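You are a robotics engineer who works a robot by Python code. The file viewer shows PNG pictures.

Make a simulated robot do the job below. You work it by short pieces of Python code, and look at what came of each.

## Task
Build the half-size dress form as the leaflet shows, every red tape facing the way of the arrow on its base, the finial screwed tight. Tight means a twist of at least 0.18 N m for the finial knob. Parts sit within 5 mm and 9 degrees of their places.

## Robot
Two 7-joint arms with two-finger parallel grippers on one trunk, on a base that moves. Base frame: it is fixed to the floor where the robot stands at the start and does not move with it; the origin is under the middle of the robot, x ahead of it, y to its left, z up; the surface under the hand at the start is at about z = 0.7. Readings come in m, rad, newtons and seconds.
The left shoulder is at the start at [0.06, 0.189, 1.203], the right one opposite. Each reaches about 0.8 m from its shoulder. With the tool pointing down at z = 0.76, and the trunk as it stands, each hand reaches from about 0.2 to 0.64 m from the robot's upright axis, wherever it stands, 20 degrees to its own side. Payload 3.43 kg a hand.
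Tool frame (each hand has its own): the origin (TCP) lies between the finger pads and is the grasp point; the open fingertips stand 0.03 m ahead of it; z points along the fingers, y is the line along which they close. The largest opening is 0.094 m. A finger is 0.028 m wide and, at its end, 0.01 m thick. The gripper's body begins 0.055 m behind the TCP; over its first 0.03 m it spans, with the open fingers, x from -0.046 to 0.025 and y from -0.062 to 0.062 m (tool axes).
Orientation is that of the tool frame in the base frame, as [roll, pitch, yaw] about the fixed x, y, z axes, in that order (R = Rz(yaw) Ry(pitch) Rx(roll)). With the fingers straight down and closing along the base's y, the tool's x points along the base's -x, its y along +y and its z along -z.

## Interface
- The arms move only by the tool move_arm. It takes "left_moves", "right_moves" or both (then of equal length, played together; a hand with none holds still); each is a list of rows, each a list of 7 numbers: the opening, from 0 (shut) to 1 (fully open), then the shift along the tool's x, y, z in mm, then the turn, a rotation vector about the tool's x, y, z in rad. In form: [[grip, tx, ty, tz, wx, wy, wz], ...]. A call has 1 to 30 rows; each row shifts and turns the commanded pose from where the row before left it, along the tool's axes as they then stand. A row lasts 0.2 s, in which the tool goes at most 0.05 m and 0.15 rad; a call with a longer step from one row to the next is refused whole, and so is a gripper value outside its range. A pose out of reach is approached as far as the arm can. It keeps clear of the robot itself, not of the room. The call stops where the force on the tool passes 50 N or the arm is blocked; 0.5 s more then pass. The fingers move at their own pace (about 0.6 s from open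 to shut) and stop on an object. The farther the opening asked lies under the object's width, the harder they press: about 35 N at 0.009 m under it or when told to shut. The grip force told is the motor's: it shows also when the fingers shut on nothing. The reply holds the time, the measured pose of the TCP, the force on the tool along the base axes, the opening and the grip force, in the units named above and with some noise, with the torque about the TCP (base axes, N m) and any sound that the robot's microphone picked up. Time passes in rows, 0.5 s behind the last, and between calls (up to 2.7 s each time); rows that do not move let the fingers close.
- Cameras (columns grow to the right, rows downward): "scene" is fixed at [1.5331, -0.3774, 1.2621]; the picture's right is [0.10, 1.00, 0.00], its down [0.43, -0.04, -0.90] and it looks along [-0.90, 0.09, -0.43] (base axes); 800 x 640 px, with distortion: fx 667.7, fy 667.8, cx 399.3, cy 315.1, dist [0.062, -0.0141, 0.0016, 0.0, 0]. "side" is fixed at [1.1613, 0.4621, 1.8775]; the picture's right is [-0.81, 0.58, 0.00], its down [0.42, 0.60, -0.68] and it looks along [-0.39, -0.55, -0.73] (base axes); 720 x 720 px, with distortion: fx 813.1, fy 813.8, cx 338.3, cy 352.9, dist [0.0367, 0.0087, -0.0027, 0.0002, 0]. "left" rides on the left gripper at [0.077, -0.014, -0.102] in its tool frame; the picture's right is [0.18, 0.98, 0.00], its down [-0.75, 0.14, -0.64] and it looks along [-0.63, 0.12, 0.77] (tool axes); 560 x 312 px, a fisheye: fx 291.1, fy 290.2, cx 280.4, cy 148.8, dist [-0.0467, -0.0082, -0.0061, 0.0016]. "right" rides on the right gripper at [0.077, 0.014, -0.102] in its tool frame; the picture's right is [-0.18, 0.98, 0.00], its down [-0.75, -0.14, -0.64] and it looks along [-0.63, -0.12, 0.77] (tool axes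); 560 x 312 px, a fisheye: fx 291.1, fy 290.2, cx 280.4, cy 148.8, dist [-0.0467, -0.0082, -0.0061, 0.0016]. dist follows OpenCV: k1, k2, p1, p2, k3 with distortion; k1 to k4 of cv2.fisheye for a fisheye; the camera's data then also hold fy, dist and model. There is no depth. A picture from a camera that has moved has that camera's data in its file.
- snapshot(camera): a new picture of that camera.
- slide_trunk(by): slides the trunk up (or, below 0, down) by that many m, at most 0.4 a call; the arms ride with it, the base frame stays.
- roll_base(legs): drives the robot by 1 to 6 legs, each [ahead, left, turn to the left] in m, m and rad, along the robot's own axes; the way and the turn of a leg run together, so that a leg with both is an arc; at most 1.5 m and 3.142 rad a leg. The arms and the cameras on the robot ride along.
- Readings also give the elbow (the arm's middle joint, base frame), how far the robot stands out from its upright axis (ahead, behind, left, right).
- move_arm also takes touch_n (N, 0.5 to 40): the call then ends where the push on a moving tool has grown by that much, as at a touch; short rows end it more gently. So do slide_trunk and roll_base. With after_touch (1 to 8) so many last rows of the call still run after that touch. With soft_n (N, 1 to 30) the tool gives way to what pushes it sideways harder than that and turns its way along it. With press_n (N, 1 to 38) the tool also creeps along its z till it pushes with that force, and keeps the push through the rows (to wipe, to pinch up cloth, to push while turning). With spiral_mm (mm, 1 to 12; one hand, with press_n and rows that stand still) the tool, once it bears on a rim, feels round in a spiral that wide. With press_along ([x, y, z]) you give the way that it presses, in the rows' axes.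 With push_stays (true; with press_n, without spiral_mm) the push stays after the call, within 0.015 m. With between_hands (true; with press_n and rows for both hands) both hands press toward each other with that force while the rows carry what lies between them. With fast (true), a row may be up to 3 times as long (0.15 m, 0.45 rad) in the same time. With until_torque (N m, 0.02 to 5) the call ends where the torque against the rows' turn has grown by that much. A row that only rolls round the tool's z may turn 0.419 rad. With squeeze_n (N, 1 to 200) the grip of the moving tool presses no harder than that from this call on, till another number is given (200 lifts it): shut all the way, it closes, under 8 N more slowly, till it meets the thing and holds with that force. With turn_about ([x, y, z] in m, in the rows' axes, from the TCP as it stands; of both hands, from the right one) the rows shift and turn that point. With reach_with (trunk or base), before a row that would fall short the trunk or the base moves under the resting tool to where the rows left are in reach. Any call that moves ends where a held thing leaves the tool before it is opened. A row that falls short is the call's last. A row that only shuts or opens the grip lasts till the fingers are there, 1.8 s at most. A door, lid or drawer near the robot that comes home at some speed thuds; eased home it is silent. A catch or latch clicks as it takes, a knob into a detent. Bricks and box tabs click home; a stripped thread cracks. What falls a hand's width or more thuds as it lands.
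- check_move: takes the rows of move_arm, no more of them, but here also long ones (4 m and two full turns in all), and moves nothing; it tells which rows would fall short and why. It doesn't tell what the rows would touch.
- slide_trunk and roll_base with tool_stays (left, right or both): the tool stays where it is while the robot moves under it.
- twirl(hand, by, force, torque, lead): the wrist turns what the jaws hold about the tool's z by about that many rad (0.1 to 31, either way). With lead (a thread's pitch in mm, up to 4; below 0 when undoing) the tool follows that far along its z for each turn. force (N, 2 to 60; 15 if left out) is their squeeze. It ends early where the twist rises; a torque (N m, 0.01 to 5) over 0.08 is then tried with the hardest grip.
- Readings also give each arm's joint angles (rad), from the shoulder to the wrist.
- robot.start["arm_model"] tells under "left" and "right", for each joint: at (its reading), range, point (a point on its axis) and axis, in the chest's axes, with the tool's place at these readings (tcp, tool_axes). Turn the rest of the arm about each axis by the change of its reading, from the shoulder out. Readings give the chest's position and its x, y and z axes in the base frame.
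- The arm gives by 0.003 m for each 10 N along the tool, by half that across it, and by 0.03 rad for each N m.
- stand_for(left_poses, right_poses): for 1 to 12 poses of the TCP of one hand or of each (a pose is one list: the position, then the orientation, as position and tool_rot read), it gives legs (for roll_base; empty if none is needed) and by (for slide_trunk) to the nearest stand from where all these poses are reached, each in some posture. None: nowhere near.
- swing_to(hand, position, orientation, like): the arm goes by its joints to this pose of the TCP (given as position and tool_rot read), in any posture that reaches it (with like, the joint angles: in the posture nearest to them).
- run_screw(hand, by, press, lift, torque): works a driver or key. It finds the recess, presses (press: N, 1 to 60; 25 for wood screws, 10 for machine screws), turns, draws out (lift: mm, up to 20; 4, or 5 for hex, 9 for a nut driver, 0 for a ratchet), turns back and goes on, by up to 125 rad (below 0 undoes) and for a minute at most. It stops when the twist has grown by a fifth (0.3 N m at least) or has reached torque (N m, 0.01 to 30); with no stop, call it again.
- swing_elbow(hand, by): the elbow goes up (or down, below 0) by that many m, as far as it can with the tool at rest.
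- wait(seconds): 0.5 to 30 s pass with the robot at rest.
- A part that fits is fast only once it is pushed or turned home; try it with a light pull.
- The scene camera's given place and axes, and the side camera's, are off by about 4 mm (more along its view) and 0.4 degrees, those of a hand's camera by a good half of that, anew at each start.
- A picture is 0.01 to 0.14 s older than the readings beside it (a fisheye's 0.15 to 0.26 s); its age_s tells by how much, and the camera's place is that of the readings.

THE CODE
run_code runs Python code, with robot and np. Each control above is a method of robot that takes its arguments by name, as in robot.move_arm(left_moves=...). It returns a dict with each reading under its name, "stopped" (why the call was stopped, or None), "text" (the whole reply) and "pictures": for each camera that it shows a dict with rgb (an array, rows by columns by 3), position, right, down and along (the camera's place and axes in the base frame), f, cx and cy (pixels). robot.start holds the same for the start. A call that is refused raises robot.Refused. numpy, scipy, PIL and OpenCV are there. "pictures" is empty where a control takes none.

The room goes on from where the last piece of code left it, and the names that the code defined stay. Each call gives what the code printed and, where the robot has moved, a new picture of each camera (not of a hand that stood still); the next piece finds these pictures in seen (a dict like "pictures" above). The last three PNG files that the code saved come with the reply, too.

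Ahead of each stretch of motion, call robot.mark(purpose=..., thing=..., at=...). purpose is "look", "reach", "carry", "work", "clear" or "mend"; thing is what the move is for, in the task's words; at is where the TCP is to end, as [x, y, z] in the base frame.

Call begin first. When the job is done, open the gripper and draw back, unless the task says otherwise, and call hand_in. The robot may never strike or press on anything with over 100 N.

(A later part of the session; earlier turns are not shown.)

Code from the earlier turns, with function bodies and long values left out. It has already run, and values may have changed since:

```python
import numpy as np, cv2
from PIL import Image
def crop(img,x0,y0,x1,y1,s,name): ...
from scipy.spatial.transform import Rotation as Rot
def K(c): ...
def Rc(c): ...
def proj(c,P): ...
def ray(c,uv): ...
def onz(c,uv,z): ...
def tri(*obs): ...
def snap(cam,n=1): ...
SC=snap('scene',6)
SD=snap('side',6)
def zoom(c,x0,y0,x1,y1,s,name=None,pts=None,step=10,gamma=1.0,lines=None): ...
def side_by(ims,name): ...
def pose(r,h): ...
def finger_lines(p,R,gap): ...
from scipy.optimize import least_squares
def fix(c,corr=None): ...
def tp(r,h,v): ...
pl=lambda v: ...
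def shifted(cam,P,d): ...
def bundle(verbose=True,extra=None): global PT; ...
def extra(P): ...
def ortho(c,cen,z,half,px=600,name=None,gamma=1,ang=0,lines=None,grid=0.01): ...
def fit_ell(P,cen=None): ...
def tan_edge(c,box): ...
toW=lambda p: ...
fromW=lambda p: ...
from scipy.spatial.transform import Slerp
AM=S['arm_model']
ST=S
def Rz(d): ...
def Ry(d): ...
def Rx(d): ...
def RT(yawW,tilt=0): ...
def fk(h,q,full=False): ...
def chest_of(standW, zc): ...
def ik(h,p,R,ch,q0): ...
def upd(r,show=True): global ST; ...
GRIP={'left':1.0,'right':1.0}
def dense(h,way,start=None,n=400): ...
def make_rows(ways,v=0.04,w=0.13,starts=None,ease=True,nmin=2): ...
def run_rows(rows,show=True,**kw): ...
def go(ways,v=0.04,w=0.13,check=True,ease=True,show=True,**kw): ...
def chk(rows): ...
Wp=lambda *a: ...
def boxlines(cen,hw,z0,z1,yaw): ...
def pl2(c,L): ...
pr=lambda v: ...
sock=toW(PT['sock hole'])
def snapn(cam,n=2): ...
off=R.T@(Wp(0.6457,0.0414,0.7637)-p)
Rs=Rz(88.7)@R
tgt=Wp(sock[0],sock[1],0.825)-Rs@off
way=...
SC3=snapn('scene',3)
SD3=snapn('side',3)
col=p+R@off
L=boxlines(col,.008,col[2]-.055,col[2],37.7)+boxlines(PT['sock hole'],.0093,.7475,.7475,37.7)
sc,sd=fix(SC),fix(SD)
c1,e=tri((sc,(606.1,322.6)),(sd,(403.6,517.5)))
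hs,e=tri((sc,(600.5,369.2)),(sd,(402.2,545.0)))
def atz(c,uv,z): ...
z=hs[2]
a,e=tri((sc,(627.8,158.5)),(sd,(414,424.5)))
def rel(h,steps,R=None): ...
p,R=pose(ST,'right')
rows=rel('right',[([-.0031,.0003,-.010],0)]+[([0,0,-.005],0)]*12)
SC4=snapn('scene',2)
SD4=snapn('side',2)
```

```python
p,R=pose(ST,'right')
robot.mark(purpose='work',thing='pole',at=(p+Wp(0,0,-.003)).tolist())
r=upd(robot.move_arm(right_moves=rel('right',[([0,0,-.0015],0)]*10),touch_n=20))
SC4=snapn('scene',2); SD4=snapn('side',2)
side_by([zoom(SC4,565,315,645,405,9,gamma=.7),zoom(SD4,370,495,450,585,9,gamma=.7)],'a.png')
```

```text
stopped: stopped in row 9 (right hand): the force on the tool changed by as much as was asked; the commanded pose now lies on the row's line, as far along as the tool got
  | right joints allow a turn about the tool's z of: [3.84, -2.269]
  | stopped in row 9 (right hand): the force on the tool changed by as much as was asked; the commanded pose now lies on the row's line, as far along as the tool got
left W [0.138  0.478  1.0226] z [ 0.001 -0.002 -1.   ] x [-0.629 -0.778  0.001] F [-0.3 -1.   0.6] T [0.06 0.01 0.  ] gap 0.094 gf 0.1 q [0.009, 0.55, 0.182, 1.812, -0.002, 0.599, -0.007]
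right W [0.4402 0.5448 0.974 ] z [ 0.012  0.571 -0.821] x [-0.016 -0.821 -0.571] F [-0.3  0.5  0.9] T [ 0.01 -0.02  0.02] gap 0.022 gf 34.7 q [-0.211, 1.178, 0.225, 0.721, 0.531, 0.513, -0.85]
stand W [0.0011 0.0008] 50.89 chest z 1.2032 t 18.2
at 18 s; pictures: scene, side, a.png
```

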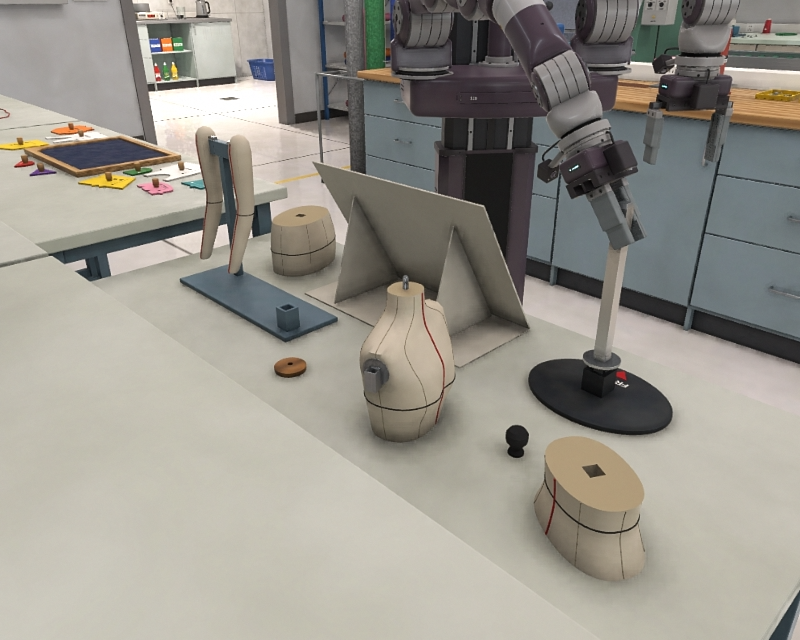

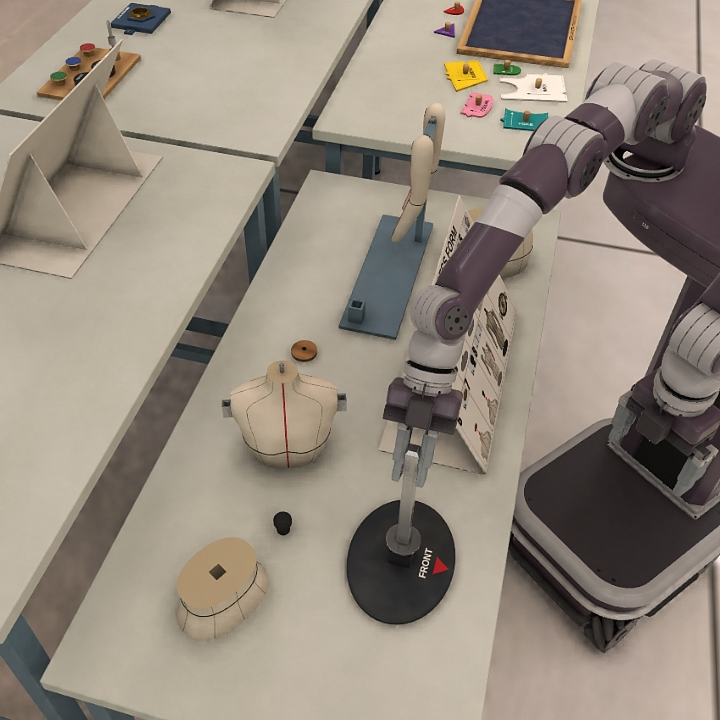

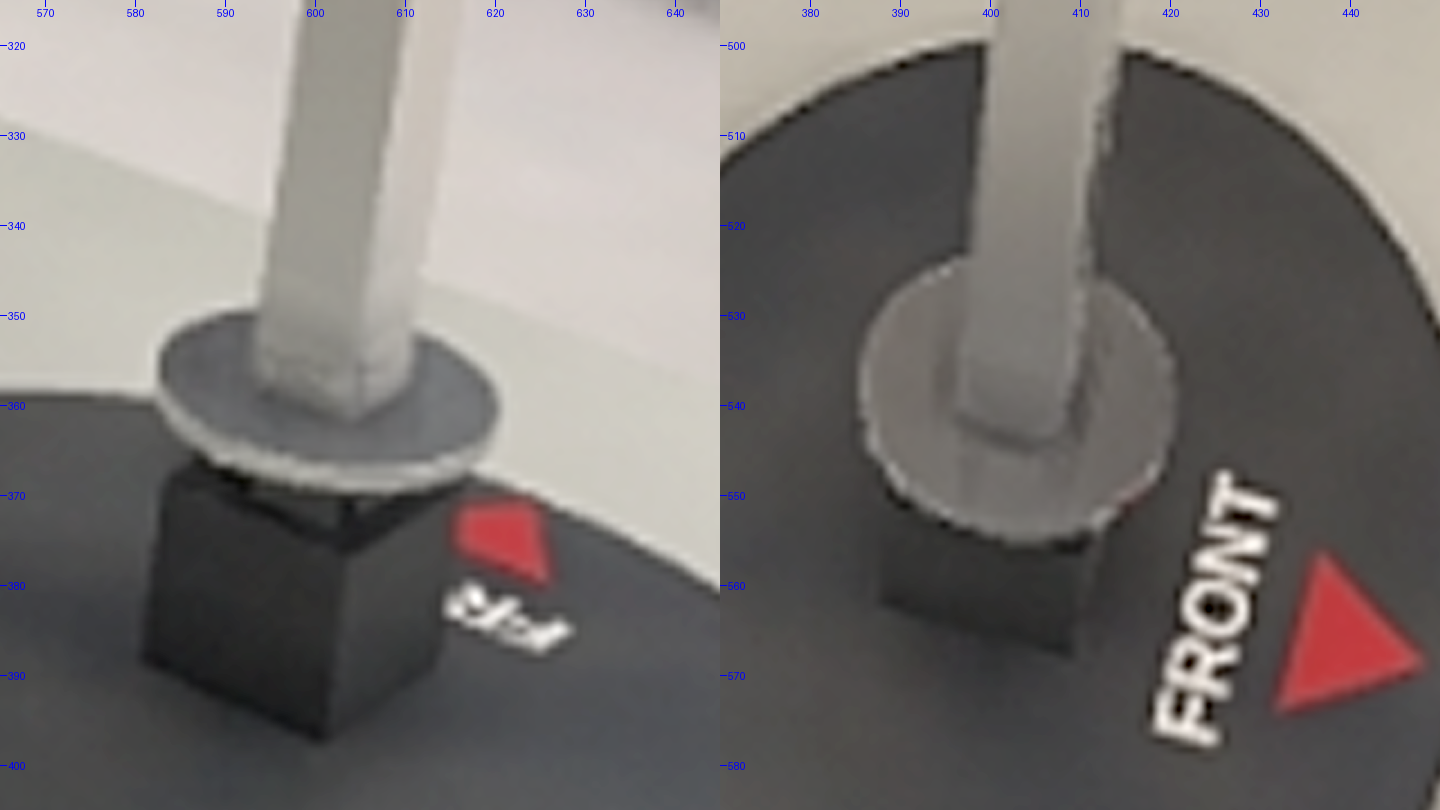

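```python
def sec(cen,yaw,a,b,z,n=2.3,N=200,t=None):
    t=np.linspace(0,2*np.pi,N) if t is None else t
    x=a*np.sign(np.cos(t))*np.abs(np.cos(t))**(2/n); y=b*np.sign(np.sin(t))*np.abs(np.sin(t))**(2/n)
    return fromW(np.c_[x,y,0*x]@Rz(yaw).T+[cen[0],cen[1],z])
from scipy.spatial import cKDTree
def dcurve(c,curve,pts):
    q=proj(c,curve); pts=np.array(pts,float); A=q[:-1]; d=q[1:]-A; out=[]
    for p in pts:
        t=np.clip(((p-A)*d).sum(1)/np.maximum((d*d).sum(1),1e-12),0,1); e=p-(A+t[:,None]*d); n=np.hypot(*e.T); i=n.argmin()
        out.append(n[i]*np.sign(d[i,0]*e[i,1]-d[i,1]*e[i,0]))
    return np.array(out)
sc,sd=fix(SC),fix(SD)
top_sc=[(272.2,221.5),(280,225),(290,226),(305.6,224.2),(320.6,218.3),(327.8,211),(320,206),(310,205),(300,205.8),(290,208.6),(280,213.2)]
top_sd=[(467.5,210.2),(480,207.2),(495,206),(510,207),(522,211.5),(529,219),(531,225),(523.5,232.3),(512,235.5),(500.5,236.7),(484,236)]
blk_sc=[(270.5,249.5),(275,252.3),(281,254),(292,255),(310,252.2),(320,248),(327.3,243.7),(334.6,237.5)]
blk_sd=[(494,262.7),(499,262.3),(510,260.6),(522,256.4),(529,251.5),(532,246.5)]
bot_sc=[(273.5,271),(283,275),(295,276),(310,274),(320,270),(330,263.5)]
bot_sd=[(503,277.5),(510,275.3),(519,271.5),(525,265)]
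hh=toW(PT['hip hole'])
def r(x):
    cen=x[:2]; yaw=x[2]; n=x[3]
    T_=sec(cen,yaw,x[4],x[5],x[6],n); B=sec(cen,yaw,x[7],x[8],x[9],n); O=sec(cen,yaw,x[10],x[11],0.701,n)
    return np.r_[dcurve(sc,T_,top_sc),dcurve(sd,T_,top_sd),dcurve(sc,B,blk_sc),dcurve(sd,B,blk_sd),dcurve(sc,O,bot_sc),dcurve(sd,O,bot_sd),(cen-hh[:2])/.003,(x[6]-hh[2])/.001,(n-2.3)/.2]
o=least_squares(r,[hh[0],hh[1],21,2.3,.076,.053,.811,.084,.059,.745,.08,.055],x_scale=[.01,.01,10,1]+[.01]*8); print(hh,o.x,np.sqrt(np.mean(o.fun**2))); HX=o.x
x=HX; L=[sec(x[:2],x[2],x[4],x[5],x[6],x[3]),sec(x[:2],x[2],x[7],x[8],x[9],x[3]),sec(x[:2],x[2],x[10],x[11],.701,x[3])]+boxlines(PT['hip hole'],.0093,x[6],x[6],x[2]-51)
side_by([zoom(SC3,260,195,345,285,8,lines=pl2(SC,L)),zoom(SD,455,195,545,290,8,lines=pl2(SD,L))],'a.png')
for k,a,b in [('near top ball',(239.5,145),(422.3,145.5)),('far top ball',(204.8,135.5),(434.5,112.5)),('near elbow',(244.6,213.2),(416.7,200.5)),('near tip',(233,270.5),(395,238.5)),('far hook',(212,137),(433,117.5)),('near tape top',(229.3,143.5),(413,140.5)),('far tape top',(196,134.5),(426.3,107.8))]:
    p,e=tri((sc,a),(sd,b)); print(k,toW(p),e)
print('seams',[toW(onz(sc,u,x[6]))[:2]-x[:2] for u in ((280.7,225),(305.5,224.2),(320.5,218.3))],[toW(onz(sd,u,x[6]))[:2]-x[:2] for u in ((500.3,236.7),(523.2,232.3))])
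```

```text
[ 0.4155 -0.2175  0.8115] [ 0.4155 -0.2153 22.5571  2.2734  0.0772  0.0511  0.8113  0.0902  0.062   0.752   0.0854  0.0575] 0.38800131900917184
near top ball [ 0.5745 -0.1738  0.9921] [0.0, 0.0]
far top ball [ 0.5747 -0.2983  0.9919] [0.0005, 0.0005]
near elbow [ 0.5763 -0.1795  0.8583] [0.0002, 0.0002]
near tip [ 0.6162 -0.1817  0.7473] [0.0004, 0.0004]
far hook [ 0.5731 -0.2752  0.993 ] [0.0007, 0.0007]
near tape top [ 0.5939 -0.1772  0.9974] [0.0003, 0.0003]
far tape top [ 0.5924 -0.3015  0.9966] [0.0007, 0.0007]
seams [array([0.072 , 0.0257]), array([0.0316, 0.0581]), array([-0.0165,  0.0483])] [array([-0.0204,  0.047 ]), array([-0.064 ,  0.0201])]
at 18 s; pictures: a.png
```

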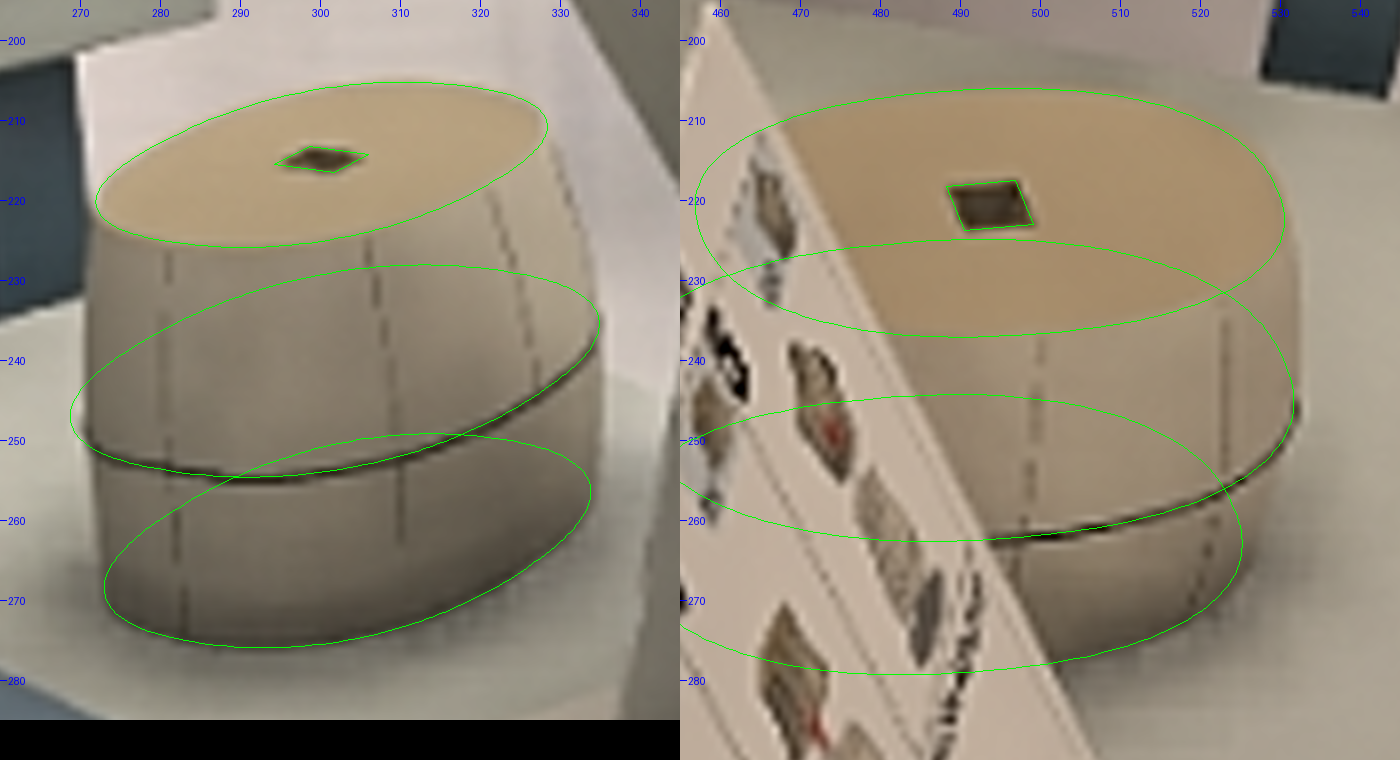

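```python
def offc(cen,yaw,d): return np.array(cen[:2])+(Rz(yaw)@[0,d,0])[:2]
def secs(x):
    cen=x[:2]; yaw=x[2]; n=x[3]
    return sec(offc(cen,yaw,x[12]),yaw,x[4],x[5],x[6],n),sec(offc(cen,yaw,x[13]),yaw,x[7],x[8],x[9],n),sec(offc(cen,yaw,x[14]),yaw,x[10],x[11],0.701,n)
def r(x):
    T_,B,O=secs(x); uB=proj(sc,B)[:,0]; uO=proj(sc,O)[:,0]
    return np.r_[dcurve(sc,T_,top_sc),dcurve(sd,T_,top_sd),dcurve(sc,B,blk_sc[1:]),dcurve(sd,B,blk_sd),dcurve(sc,O,bot_sc),dcurve(sd,O,bot_sd),(x[:2]-hh[:2])/.001,(x[6]-hh[2])/.001,(x[3]-2.3)/.2,(uB.min()-270.4)*2,(uB.max()-334.7)*2,(uO.min()-273),x[12:15]/.01]
o=least_squares(r,[*HX,0,0,0],x_scale=[.01,.01,10,1]+[.01]*11); print(o.x,np.sqrt(np.mean(o.fun**2))); HX=o.x
L=list(secs(HX))+boxlines(PT['hip hole'],.0093,HX[6],HX[6],HX[2]-51)
side_by([zoom(SC3,260,195,345,285,8,lines=pl2(SC,L)),zoom(SD,455,195,545,290,8,lines=pl2(SD,L))],'a.png')
# waist fit
wtop_sc=[(544.7,454),(548,444.5),(560,437.8),(574,435.6),(590,438),(610,448),(630,466),(640,480),(643.7,493),(638,504.5),(625.3,510.5),(612,511.2),(595,508.5),(580.4,502),(565,490),(554.5,477.5),(547,465)]
wtop_sd=[(176,583),(181,570),(197,552),(215,540.3),(231,536.7),(245,540),(254,549),(256,559),(250,575),(236,591),(222,601),(211,606),(200,607.7),(187,603.5),(178.5,594)]
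wblk_sc=[(544.6,480),(548,490),(554,498.5),(565,511),(578.5,522.5),(595,530),(610,532.4),(620.4,531.6),(633,527),(638.5,519)]
wblk_sd=[(180.5,599.5),(187,610),(195,614.5),(203,616),(213.8,614.3),(226,608.5),(237,600),(248,588.5),(255,577),(256.7,567)]
wbot_sc=[(534,505),(538,521),(545.8,534),(560,553),(574.8,566),(595,577.5),(612,580),(623.3,578.7),(638,572),(644,561)]
wbot_sd=[(176,618),(182,631),(192,637.5),(203,639.5),(214.4,637.7),(230,630),(244.2,619),(257,605),(265.3,593),(267.7,580)]
wh=toW(np.mean([PT['waist hole '+k] for k in 'ABCD'],0)); print(wh)
def r(x):
    T_,B,O=secs(x)
    return np.r_[dcurve(sc,T_,wtop_sc),dcurve(sd,T_,wtop_sd),dcurve(sc,B,wblk_sc),dcurve(sd,B,wblk_sd),dcurve(sc,O,wbot_sc),dcurve(sd,O,wbot_sd),(x[:2]-wh[:2])/.0005,(x[6]-wh[2])/.001,(x[3]-2.3)/.5,x[12:15]/.02]
o=least_squares(r,[wh[0],wh[1],61,2.3,.063,.045,.779,.061,.043,.755,.077,.051,0,0,0],x_scale=[.01,.01,10,1]+[.01]*11); print(o.x,np.sqrt(np.mean(o.fun**2))); WX=o.x
L=list(secs(WX))
side_by([zoom(SC,520,425,655,590,5,lines=pl2(SC,L)),zoom(SD,165,520,285,650,6,lines=pl2(SD,L))],'b.png')
```

```text
[ 0.4159 -0.2172 22.5218  2.2641  0.077   0.0512  0.8112  0.0898  0.0595  0.7513  0.0853  0.058   0.0019  0.0035  0.0013] 0.3620039113466277
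[0.6921 0.6785 0.7791]
[ 0.6921  0.6784 60.138   2.2611  0.0634  0.0448  0.7789  0.0623  0.0434  0.7499  0.0782  0.051  -0.0016 -0.001   0.0006] 0.31363920481737406
at 18 s; pictures: a.png, b.png
```

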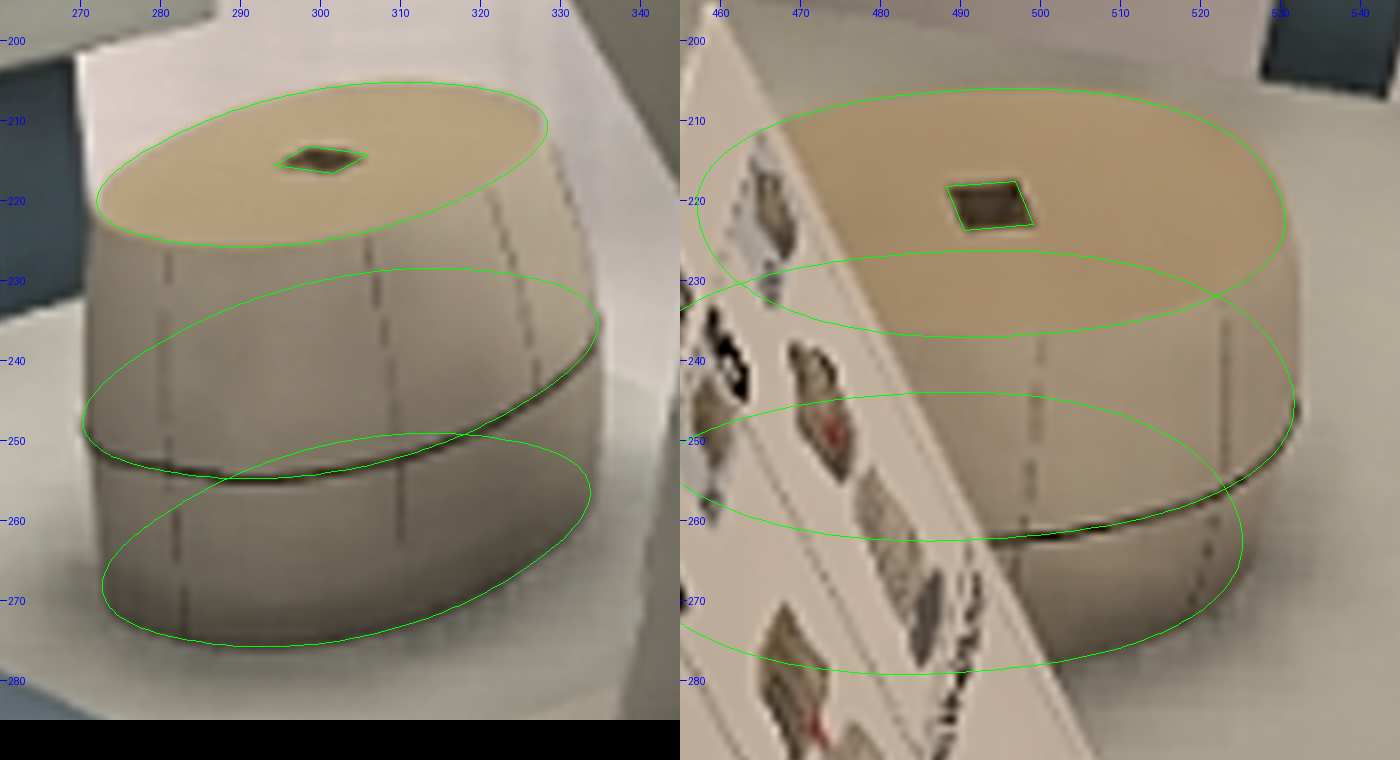

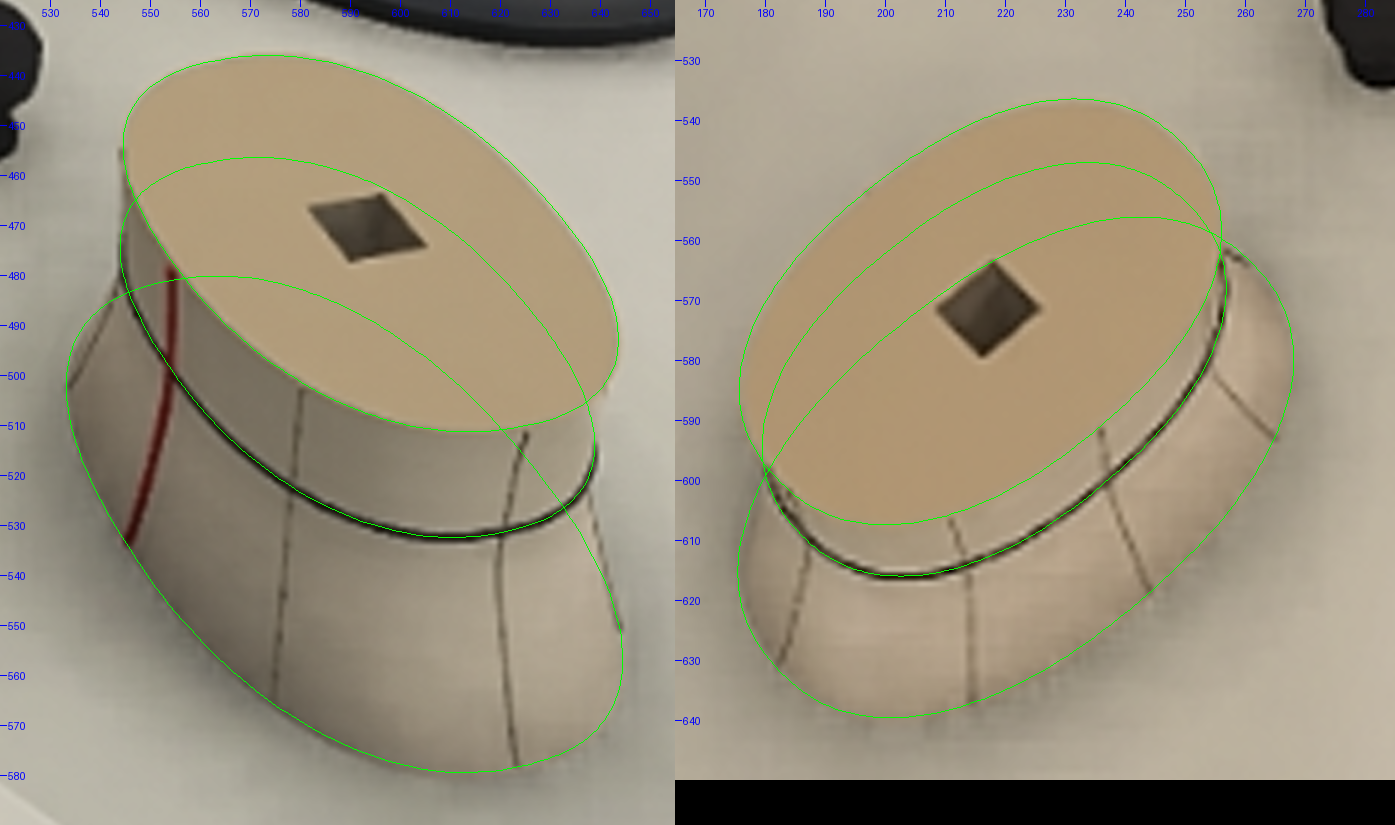

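```python
BL,BR=6,16
def hip_hands(cen,yaw,zb,stand=0.0):
    out={}
    for h,s,beta,yc in (('left',1,BL,.0565),('right',-1,BR,.0495)):
        R=RT(yaw-90*s,beta); c=fromW(np.array([cen[0],cen[1],zb+0.042])+Rz(yaw)@[0,s*(yc+stand),0])
        out[h]=(c-R@[-.014,0,.03],R)
    return out
def segd(a,b,c,d):
    t=np.linspace(0,1,15)[:,None]; A=a+(b-a)*t; B=c+(d-c)*t
    return np.linalg.norm(A[:,None]-B[None],axis=2).min()
def both(hp,ch,q0):
    res={}; 
    for h in hp: res[h]=ik(h,*hp[h],ch,q0[h])
    pl_,pr_=res['left'][3],res['right'][3]
    d=min(segd(pl_[i],pl_[j],pr_[k],pr_[l]) for i,j in((2,3),(3,5),(5,6)) for k,l in((2,3),(3,5),(5,6)))
    return res,d
def seedq(h,hp,ch):
    c,Cr=ch; p,R=hp[h]; w=Cr.T@(p-R[:,2]*.205-c); sh=np.array(AM[h]['point'][1]); az=np.arctan2(w[1]-sh[1],w[0]-sh[0])
    x=-(Cr.T@R[:,0]); d=(np.arctan2(x[1],x[0])-az+np.pi)%(2*np.pi)-np.pi; s=1 if h=='left' else -1
    return np.array([s*az,.55,.3,1.7,0,.55,s*d])
def rep(tag,hp,stand,zc):
    ch=chest_of(stand,zc); res,d=both(hp,ch,{h:seedq(h,hp,ch) for h in hp})
    print(tag,stand,zc,'armdist %.3f'%d,*['\n    %s %s e %.4f %.3f'%(h,res[h][0].round(2),res[h][1],res[h][2]) for h in res])
hc=HX[:2]; hyaw=HX[2]
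for st in [(0,0,-15),(0,-0.05,-20),(0.02,-0.1,-10)]:
    rep('pick',hip_hands(hc,hyaw,.701),st,1.2)
    rep('up',hip_hands(hc+[-.03,0],hyaw,1.03),st,1.4)
for st in [(0,0.7,-20),(0,0.75,-35),(0.0,0.8,-45),(0.03,0.62,-15)]:
    rep('over',hip_hands(sock,-91.3,1.02),st,1.4)
    rep('seat',hip_hands(sock,-91.3,.766),st,1.4)
```

```text
pick (0, 0, -15) 1.2 armdist 0.196 
    left [-0.57  1.14  0.45  1.29  0.22  0.16 -0.56] e 0.0000 0.000 
    right [ 0.03  1.43  0.18  1.02  0.33  0.72 -2.53] e 0.0000 0.000
up (0, 0, -15) 1.4 armdist 0.196 
    left [-0.62  0.73  0.44  1.64  0.13  0.23 -0.42] e 0.0000 0.000 
    right [ 0.05  0.94  0.3   1.41  0.33  0.71 -2.55] e 0.0000 0.000
pick (0, -0.05, -20) 1.2 armdist 0.196 
    left [-0.39  0.85  0.96  1.13  0.4   0.11 -0.83] e 0.0000 0.000 
    right [-0.16  1.44  0.17  0.99  0.36  0.72 -2.44] e 0.0000 0.000
up (0, -0.05, -20) 1.4 armdist 0.196 
    left [-0.45  0.5   0.73  1.69  0.29  0.13 -0.66] e 0.0000 0.000 
    right [-0.15  0.94  0.3   1.39  0.36  0.71 -2.46] e 0.0000 0.000
pick (0.02, -0.1, -10) 1.2 armdist 0.196 
    left [-0.48  1.19  0.26  1.72 -0.45 -0.12 -0.07] e 0.0000 0.000 
    right [-0.08  1.22  0.41  1.2   0.53  0.51 -2.55] e 0.0000 0.000
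up (0.02, -0.1, -10) 1.4 armdist 0.196 
    left [-0.54  0.4   0.87  1.65  0.35  0.13 -0.81] e 0.0000 0.000 
    right [-0.07  0.75  0.48  1.57  0.5   0.53 -2.53] e 0.0000 0.000
over (0, 0.7, -20) 1.4 armdist 0.156 
    left [-0.3   1.2   0.11  1.06  0.08  0.85 -2.57] e 0.0000 0.000 
    right [-0.48  0.7   0.49  1.85  0.24 -0.18 -0.08] e 0.0000 0.000
seat (0, 0.7, -20) 1.4 armdist 0.141 
    left [-0.3   2.21 -0.21  0.34  0.08  0.72 -2.57] e 0.0115 0.176 
    right [-0.49  1.59  0.42  1.13  0.16 -0.27  0.  ] e 0.0000 0.000
over (0, 0.75, -35) 1.4 armdist 0.182 
    left [-0.11  1.12  0.17  1.17  0.09  0.77 -2.52] e 0.0000 0.000 
    right [-0.57  0.82  0.36  1.73 -0.16 -0.04  0.14] e 0.0000 0.000
seat (0, 0.75, -35) 1.4 armdist 0.165 
    left [-0.11  2.21 -0.21  0.34  0.09  0.78 -2.51] e 0.0065 0.105 
    right [-0.57  1.68  0.3   0.99 -0.06 -0.1   0.05] e 0.0000 0.000
over (0.0, 0.8, -45) 1.4 armdist 0.193 
    left [ 0.01  1.12  0.17  1.17  0.1   0.76 -2.47] e 0.0000 0.000 
    right [-0.59  0.76  0.59  1.38  0.34  0.15 -0.49] e 0.0000 0.000
seat (0.0, 0.8, -45) 1.4 armdist 0.177 
    left [ 0.01  2.21 -0.21  0.34  0.09  0.77 -2.45] e 0.0066 0.106 
    right [-0.6   1.72  0.38  0.65  0.39  0.13 -0.55] e 0.0000 0.000
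over (0.03, 0.62, -15) 1.4 armdist 0.137 
    left [-0.29  1.    0.24  1.33  0.08  0.66 -2.68] e 0.0000 0.000 
    right [-0.68  0.72  0.42  1.99  0.46 -0.27 -0.01] e 0.0000 0.000
seat (0.03, 0.62, -15) 1.4 armdist 0.120 
    left [-0.29  2.11 -0.13  0.45  0.07  0.8  -2.67] e 0.0000 0.000 
    right [-0.69  1.57  0.43  1.22  0.35 -0.35  0.1 ] e 0.0000 0.000
at 18 s; pictures: none, as the robot has not moved
```

```python
def stand_now():
    b=ST['robot x, y, heading']; w=toW([b[0],b[1],0]); return np.array([w[0],w[1],np.degrees(b[2])+51])
def carry_over(pr_,frm,to):
    "pose at stand frm -> same pose relative to the robot at stand to"
    p,R=pr_; Q=Rz(to[2]-frm[2]); return (Q@(p-fromW([frm[0],frm[1],0]))+fromW([to[0],to[1],0]),Q@R)
def leg(frm,to):
    "one arc leg from stand frm to stand to (W)"
    d=(Rz(-frm[2])@[to[0]-frm[0],to[1]-frm[1],0])[:2]; th=np.radians(to[2]-frm[2])
    if abs(th)>1e-6:
        V=np.array([[np.sin(th),-(1-np.cos(th))],[1-np.cos(th),np.sin(th)]])/th; d=np.linalg.solve(V,d)
    return [float(d[0]),float(d[1]),float(th)]
SPICK=np.array([0.01,-0.06,-20.]); s0=stand_now()
hp=hip_hands(hc+[-.01,-.005],hyaw,0.965,stand=0.02)
hq={h:carry_over(hp[h],SPICK,s0) for h in hp}
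for h in hq: print(h,toW(hq[h][0]),toW(hp[h][0]))
p,R=pose(ST,'right'); pL,RL=pose(ST,'left')
def mid(a,b,t): return (a[0]+(b[0]-a[0])*t,Slerp([0,1],Rot.from_matrix(np.array([a[1],b[1]])))(t).as_matrix())
a=(p-R[:,2]*.075+[0,0,.012],R); m=mid(a,hq['right'],.55); m=(m[0]+[0,0,.015],m[1]); mL=mid((pL,RL),hq['left'],.5)
ways={'right':[(a[0],a[1],.7),(*m,1),(*hq['right'],1)],'left':[(pL,RL,1),(*mL,1),(*hq['left'],1)]}
GRIP['right']=.55
rows,ps=make_rows(ways); chk(rows)
print(leg(s0,SPICK))
# relative geometry at the pole, seen from here
for st,zc,zb in (((0.0,0.72,-28),1.4,1.02),((0.0,0.72,-28),1.22,.766),((0.0,0.75,-35),1.22,.766)):
    e=hip_hands(sock,-91.3,zb+1.2-zc); e={h:carry_over(e[h],st,s0) for h in e}
    cen0=toW((hq['left'][0]+hq['right'][0])/2); cen1=toW((e['left'][0]+e['right'][0])/2); y0=hyaw+s0[2]-SPICK[2]; y1=-91.3+s0[2]-st[2]
    w2={h:list(ways[h]) for h in ways}
    for t in (.25,.5,.75,1):
        q=hip_hands(cen0+(cen1-cen0)*t,y0+(y1-y0)*t,.965+(zb+1.2-zc-.965)*t)
        for h in q: w2[h].append((*q[h],1))
    rr,_=make_rows(w2,v=.06,w=.2); chk(rr)
```

```text
left [0.1906 0.3162 1.0354] [ 0.37   -0.1358  1.0354]
right [0.375  0.3271 1.032 ] [ 0.4408 -0.3065  1.032 ]
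17 rows: every row is in reach
[-0.008074766987056146, -0.06508036228819569, -1.237183768915974]
21 rows: every row is in reach
21 rows: every row is in reach
20 rows: every row is in reach
at 18 s; pictures: scene, side
```

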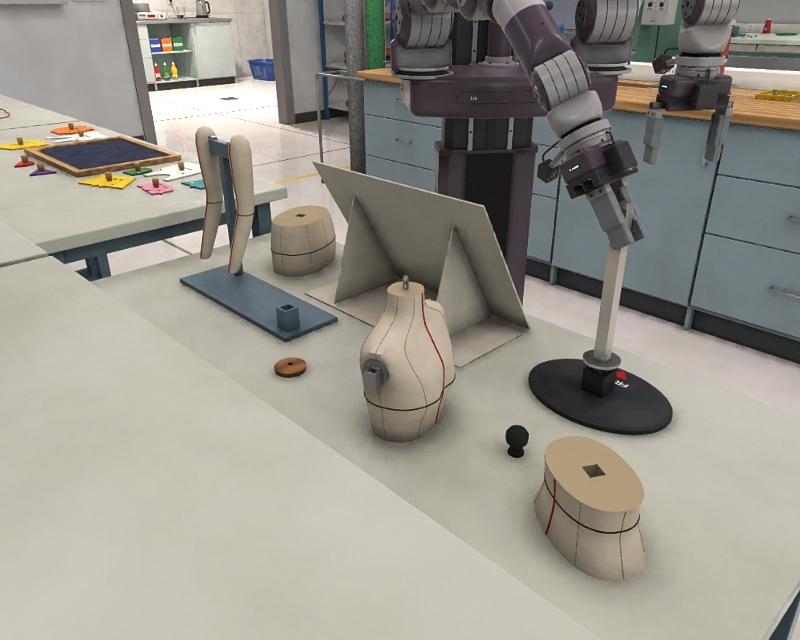

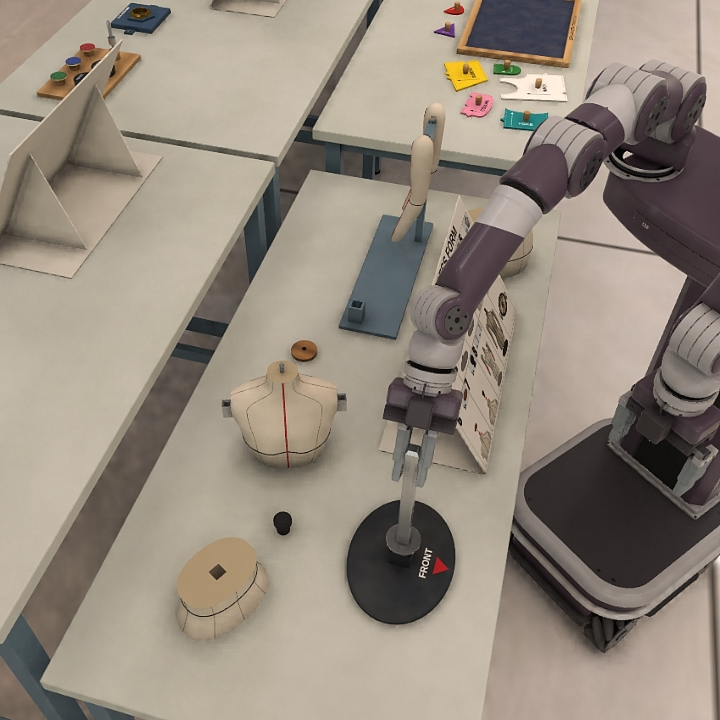

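```python
robot.mark(purpose='clear',thing='pole',at=hq['right'][0].tolist())
rows['right']=[[.55,0,0,0,0,0,0]]+rows['right']; rows['left']=[[1,0,0,0,0,0,0]]+rows['left']
r=run_rows(rows)
if not r['stopped']:
    robot.mark(purpose='reach',thing='hips',at=hp['right'][0].tolist())
    r=upd(robot.roll_base(legs=[leg(stand_now(),SPICK)]))
SC5=snapn('scene',3); SD5=snapn('side',3); LH5=snapn('left',2); RH5=snapn('right',2); ST5=dict(ST)
L=list(secs(HX))+boxlines(PT['hip hole'],.0093,HX[6],HX[6],HX[2]-51)
o=Image.new('RGB',(1400,1560)); o.paste(zoom(LH5,0,0,560,312,2.5,lines=pl2(LH5,L),step=20),(0,0)); o.paste(zoom(RH5,0,0,560,312,2.5,lines=pl2(RH5,L),step=20),(0,780)); o.save('a.png')
L=finger_lines(*pose(ST,'left'),.094)+finger_lines(*pose(ST,'right'),.094)+boxlines(PT['sock hole'],.0088,.766,1.002,37.7)
side_by([zoom(SC5,230,60,390,200,5,lines=pl2(SC5,L)),zoom(SC5,585,200,655,380,5,lines=pl2(SC5,L)),zoom(SD5,375,410,445,570,5,lines=pl2(SD5,L))],'b.png')
```

```text
stopped: None
  | left joints allow a turn about the tool's z of: [2.443, -3.491]
  | right joints allow a turn about the tool's z of: [5.236, -0.524]
left W [0.1923 0.315  1.036 ] z [ 0.102  0.006 -0.995] x [-0.993 -0.06  -0.102] F [ 0.7 -0.3 -0.2] T [ 0.01 -0.02 -0.01] gap 0.094 gf 0.0 q [-0.405, 0.271, 0.351, 2.059, 0.115, 0.368, -0.531]
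right W [0.3742 0.3257 1.0295] z [-0.276 -0.014 -0.961] x [ 0.96   0.054 -0.276] F [-0.   0.3  1.2] T [-0.03 -0.02 -0.01] gap 0.0938 gf 0.2 q [-0.131, 0.721, 0.199, 1.433, 0.279, 0.969, -2.36]
stand W [0.001  0.0007] 50.89 chest z 1.2066 t 23.2
stopped: None
left W [ 0.3694 -0.1398  1.0352] z [ 0.037 -0.094 -0.995] x [-0.38   0.919 -0.101] F [-0.  -0.2  0.3] T [-0.02  0.02 -0.04] gap 0.094 gf 0.0 q [-0.405, 0.272, 0.351, 2.058, 0.117, 0.37, -0.531]
right W [ 0.4387 -0.3085  1.03  ] z [-0.103  0.256 -0.961] x [ 0.366 -0.889 -0.276] F [ 0.4 -0.   0.1] T [ 0.02 -0.01 -0.01] gap 0.0938 gf 0.1 q [-0.129, 0.721, 0.197, 1.433, 0.279, 0.969, -2.36]
stand W [ 0.0084 -0.0574] -20.16 chest z 1.2068 t 26.9
at 27 s; pictures: scene, right, left, side, a.png, b.png
```

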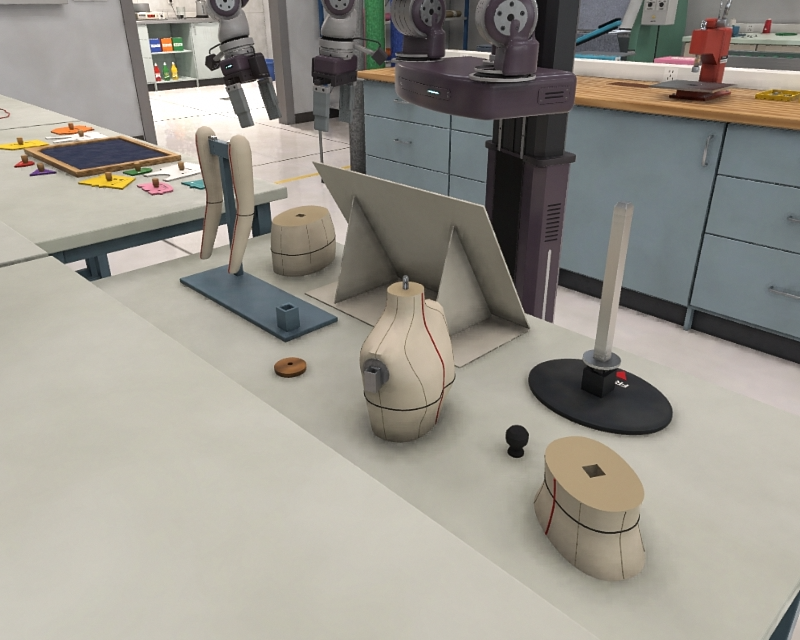

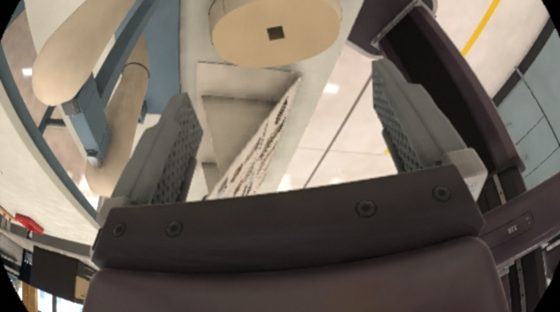

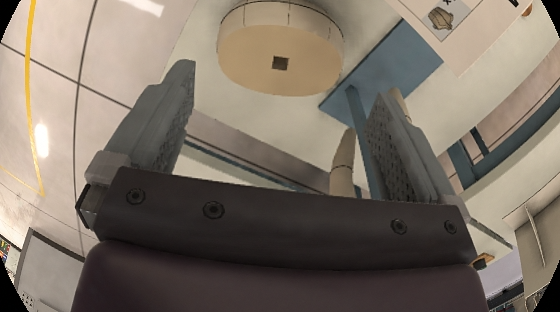

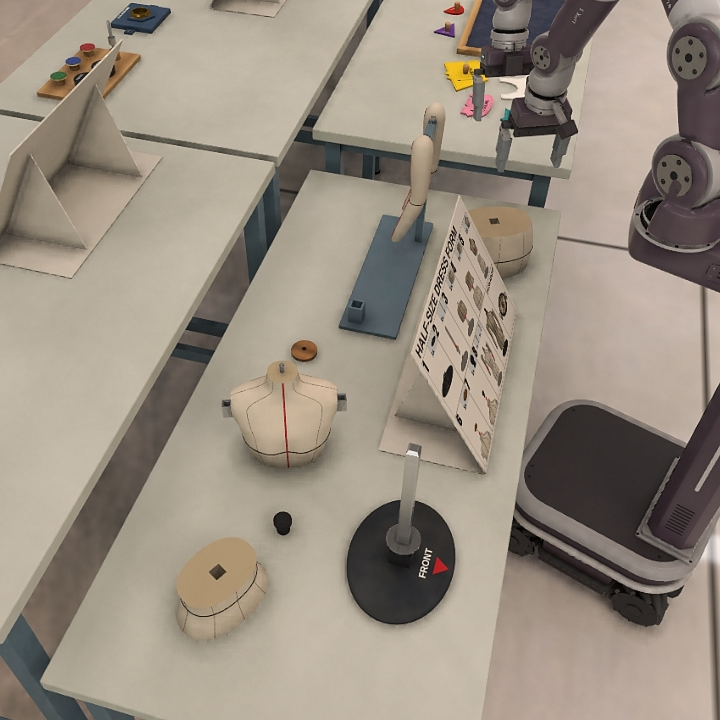

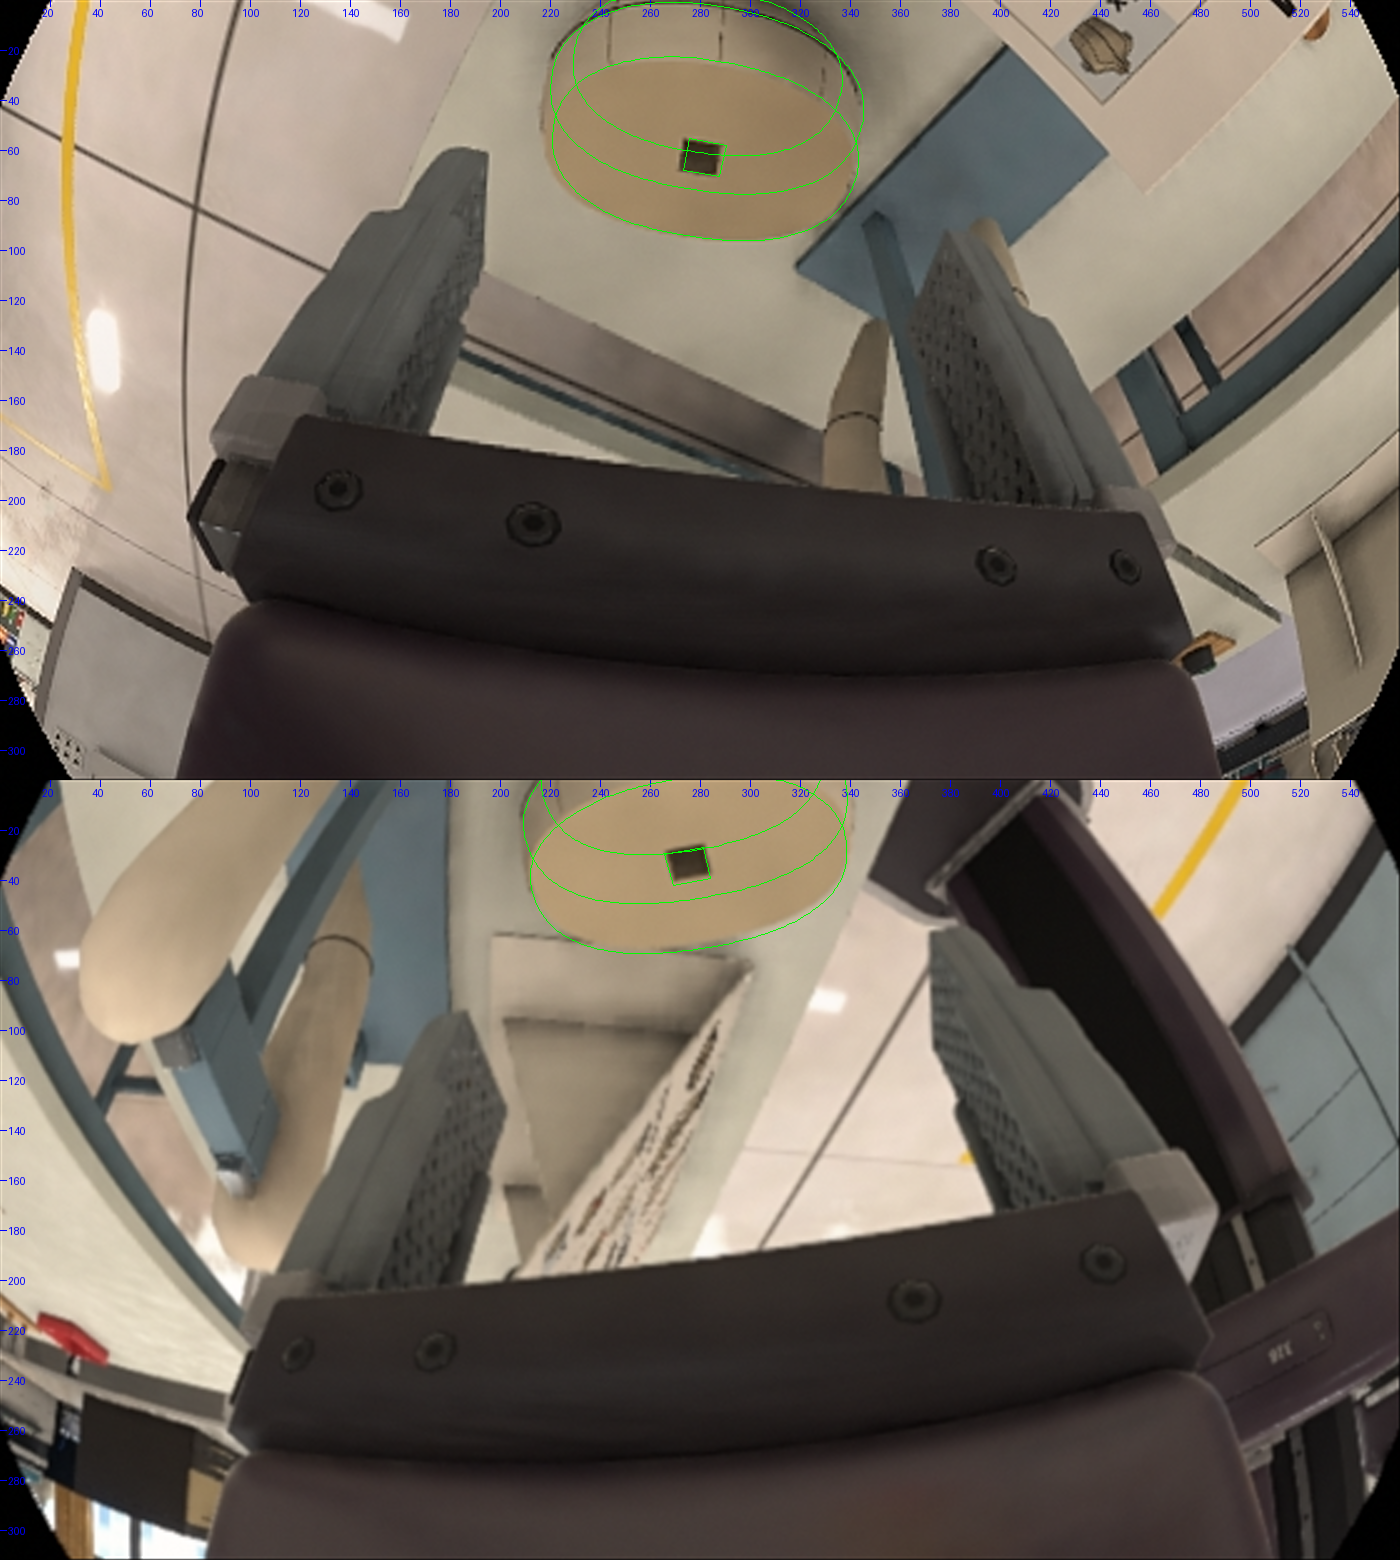

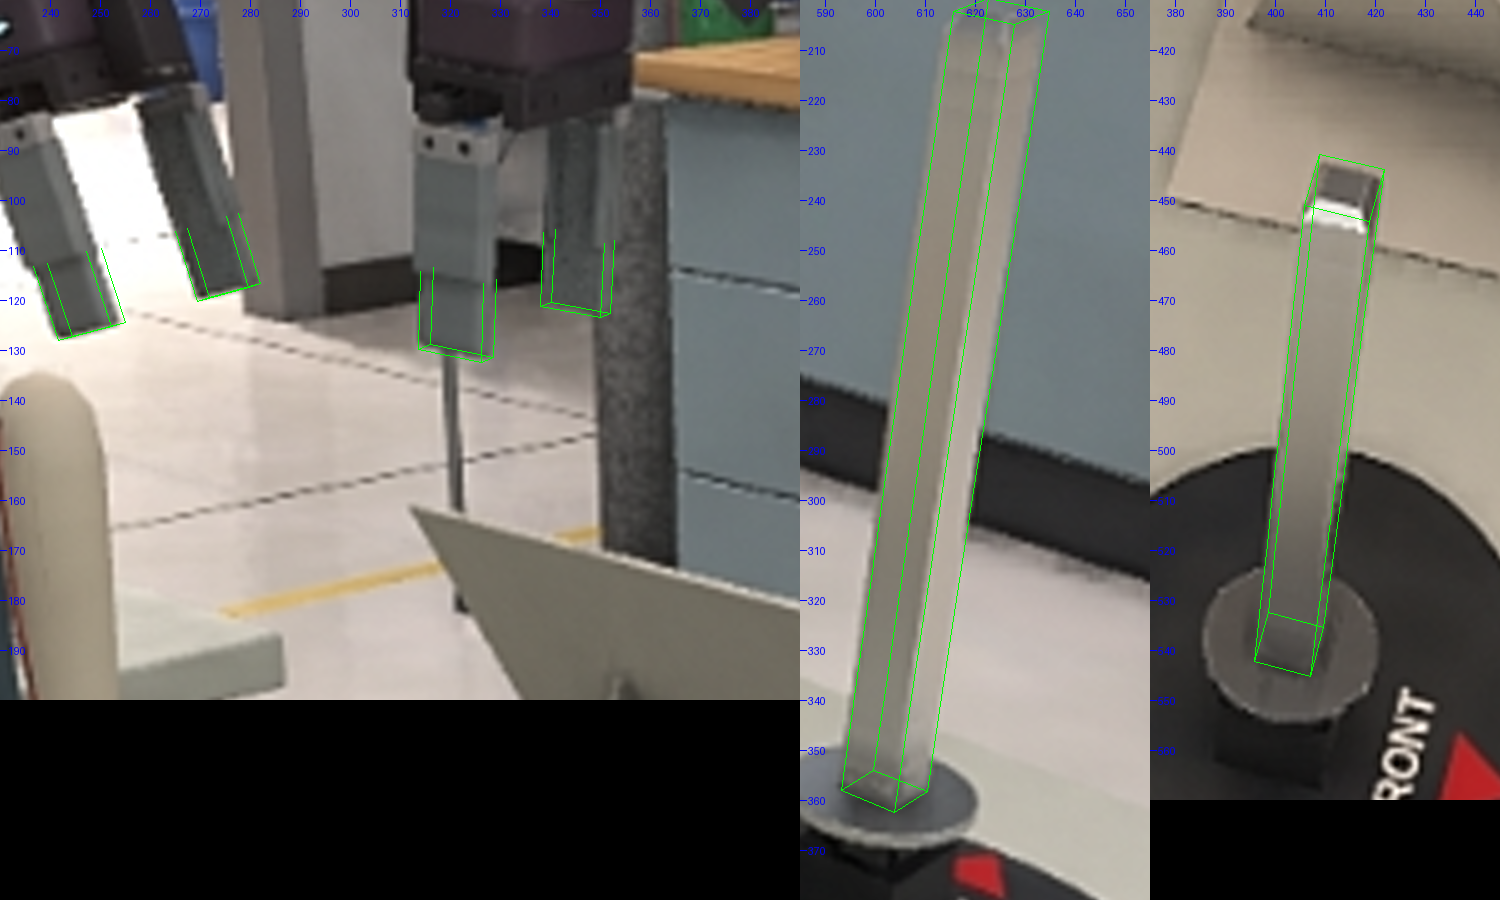

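```python
side_by([zoom(LH5,255,40,305,85,14),zoom(RH5,250,10,300,55,14)],'a.png')
side_by([zoom(RH5,30,50,130,200,7,gamma=.8),zoom(LH5,400,30,480,100,9)],'b.png')
side_by([zoom(SC5,608,192,640,222,20,step=5),zoom(SD5,400,435,430,465,20,step=5)],'c.png')
```

```text
at 27 s; pictures: a.png, b.png, c.png
```

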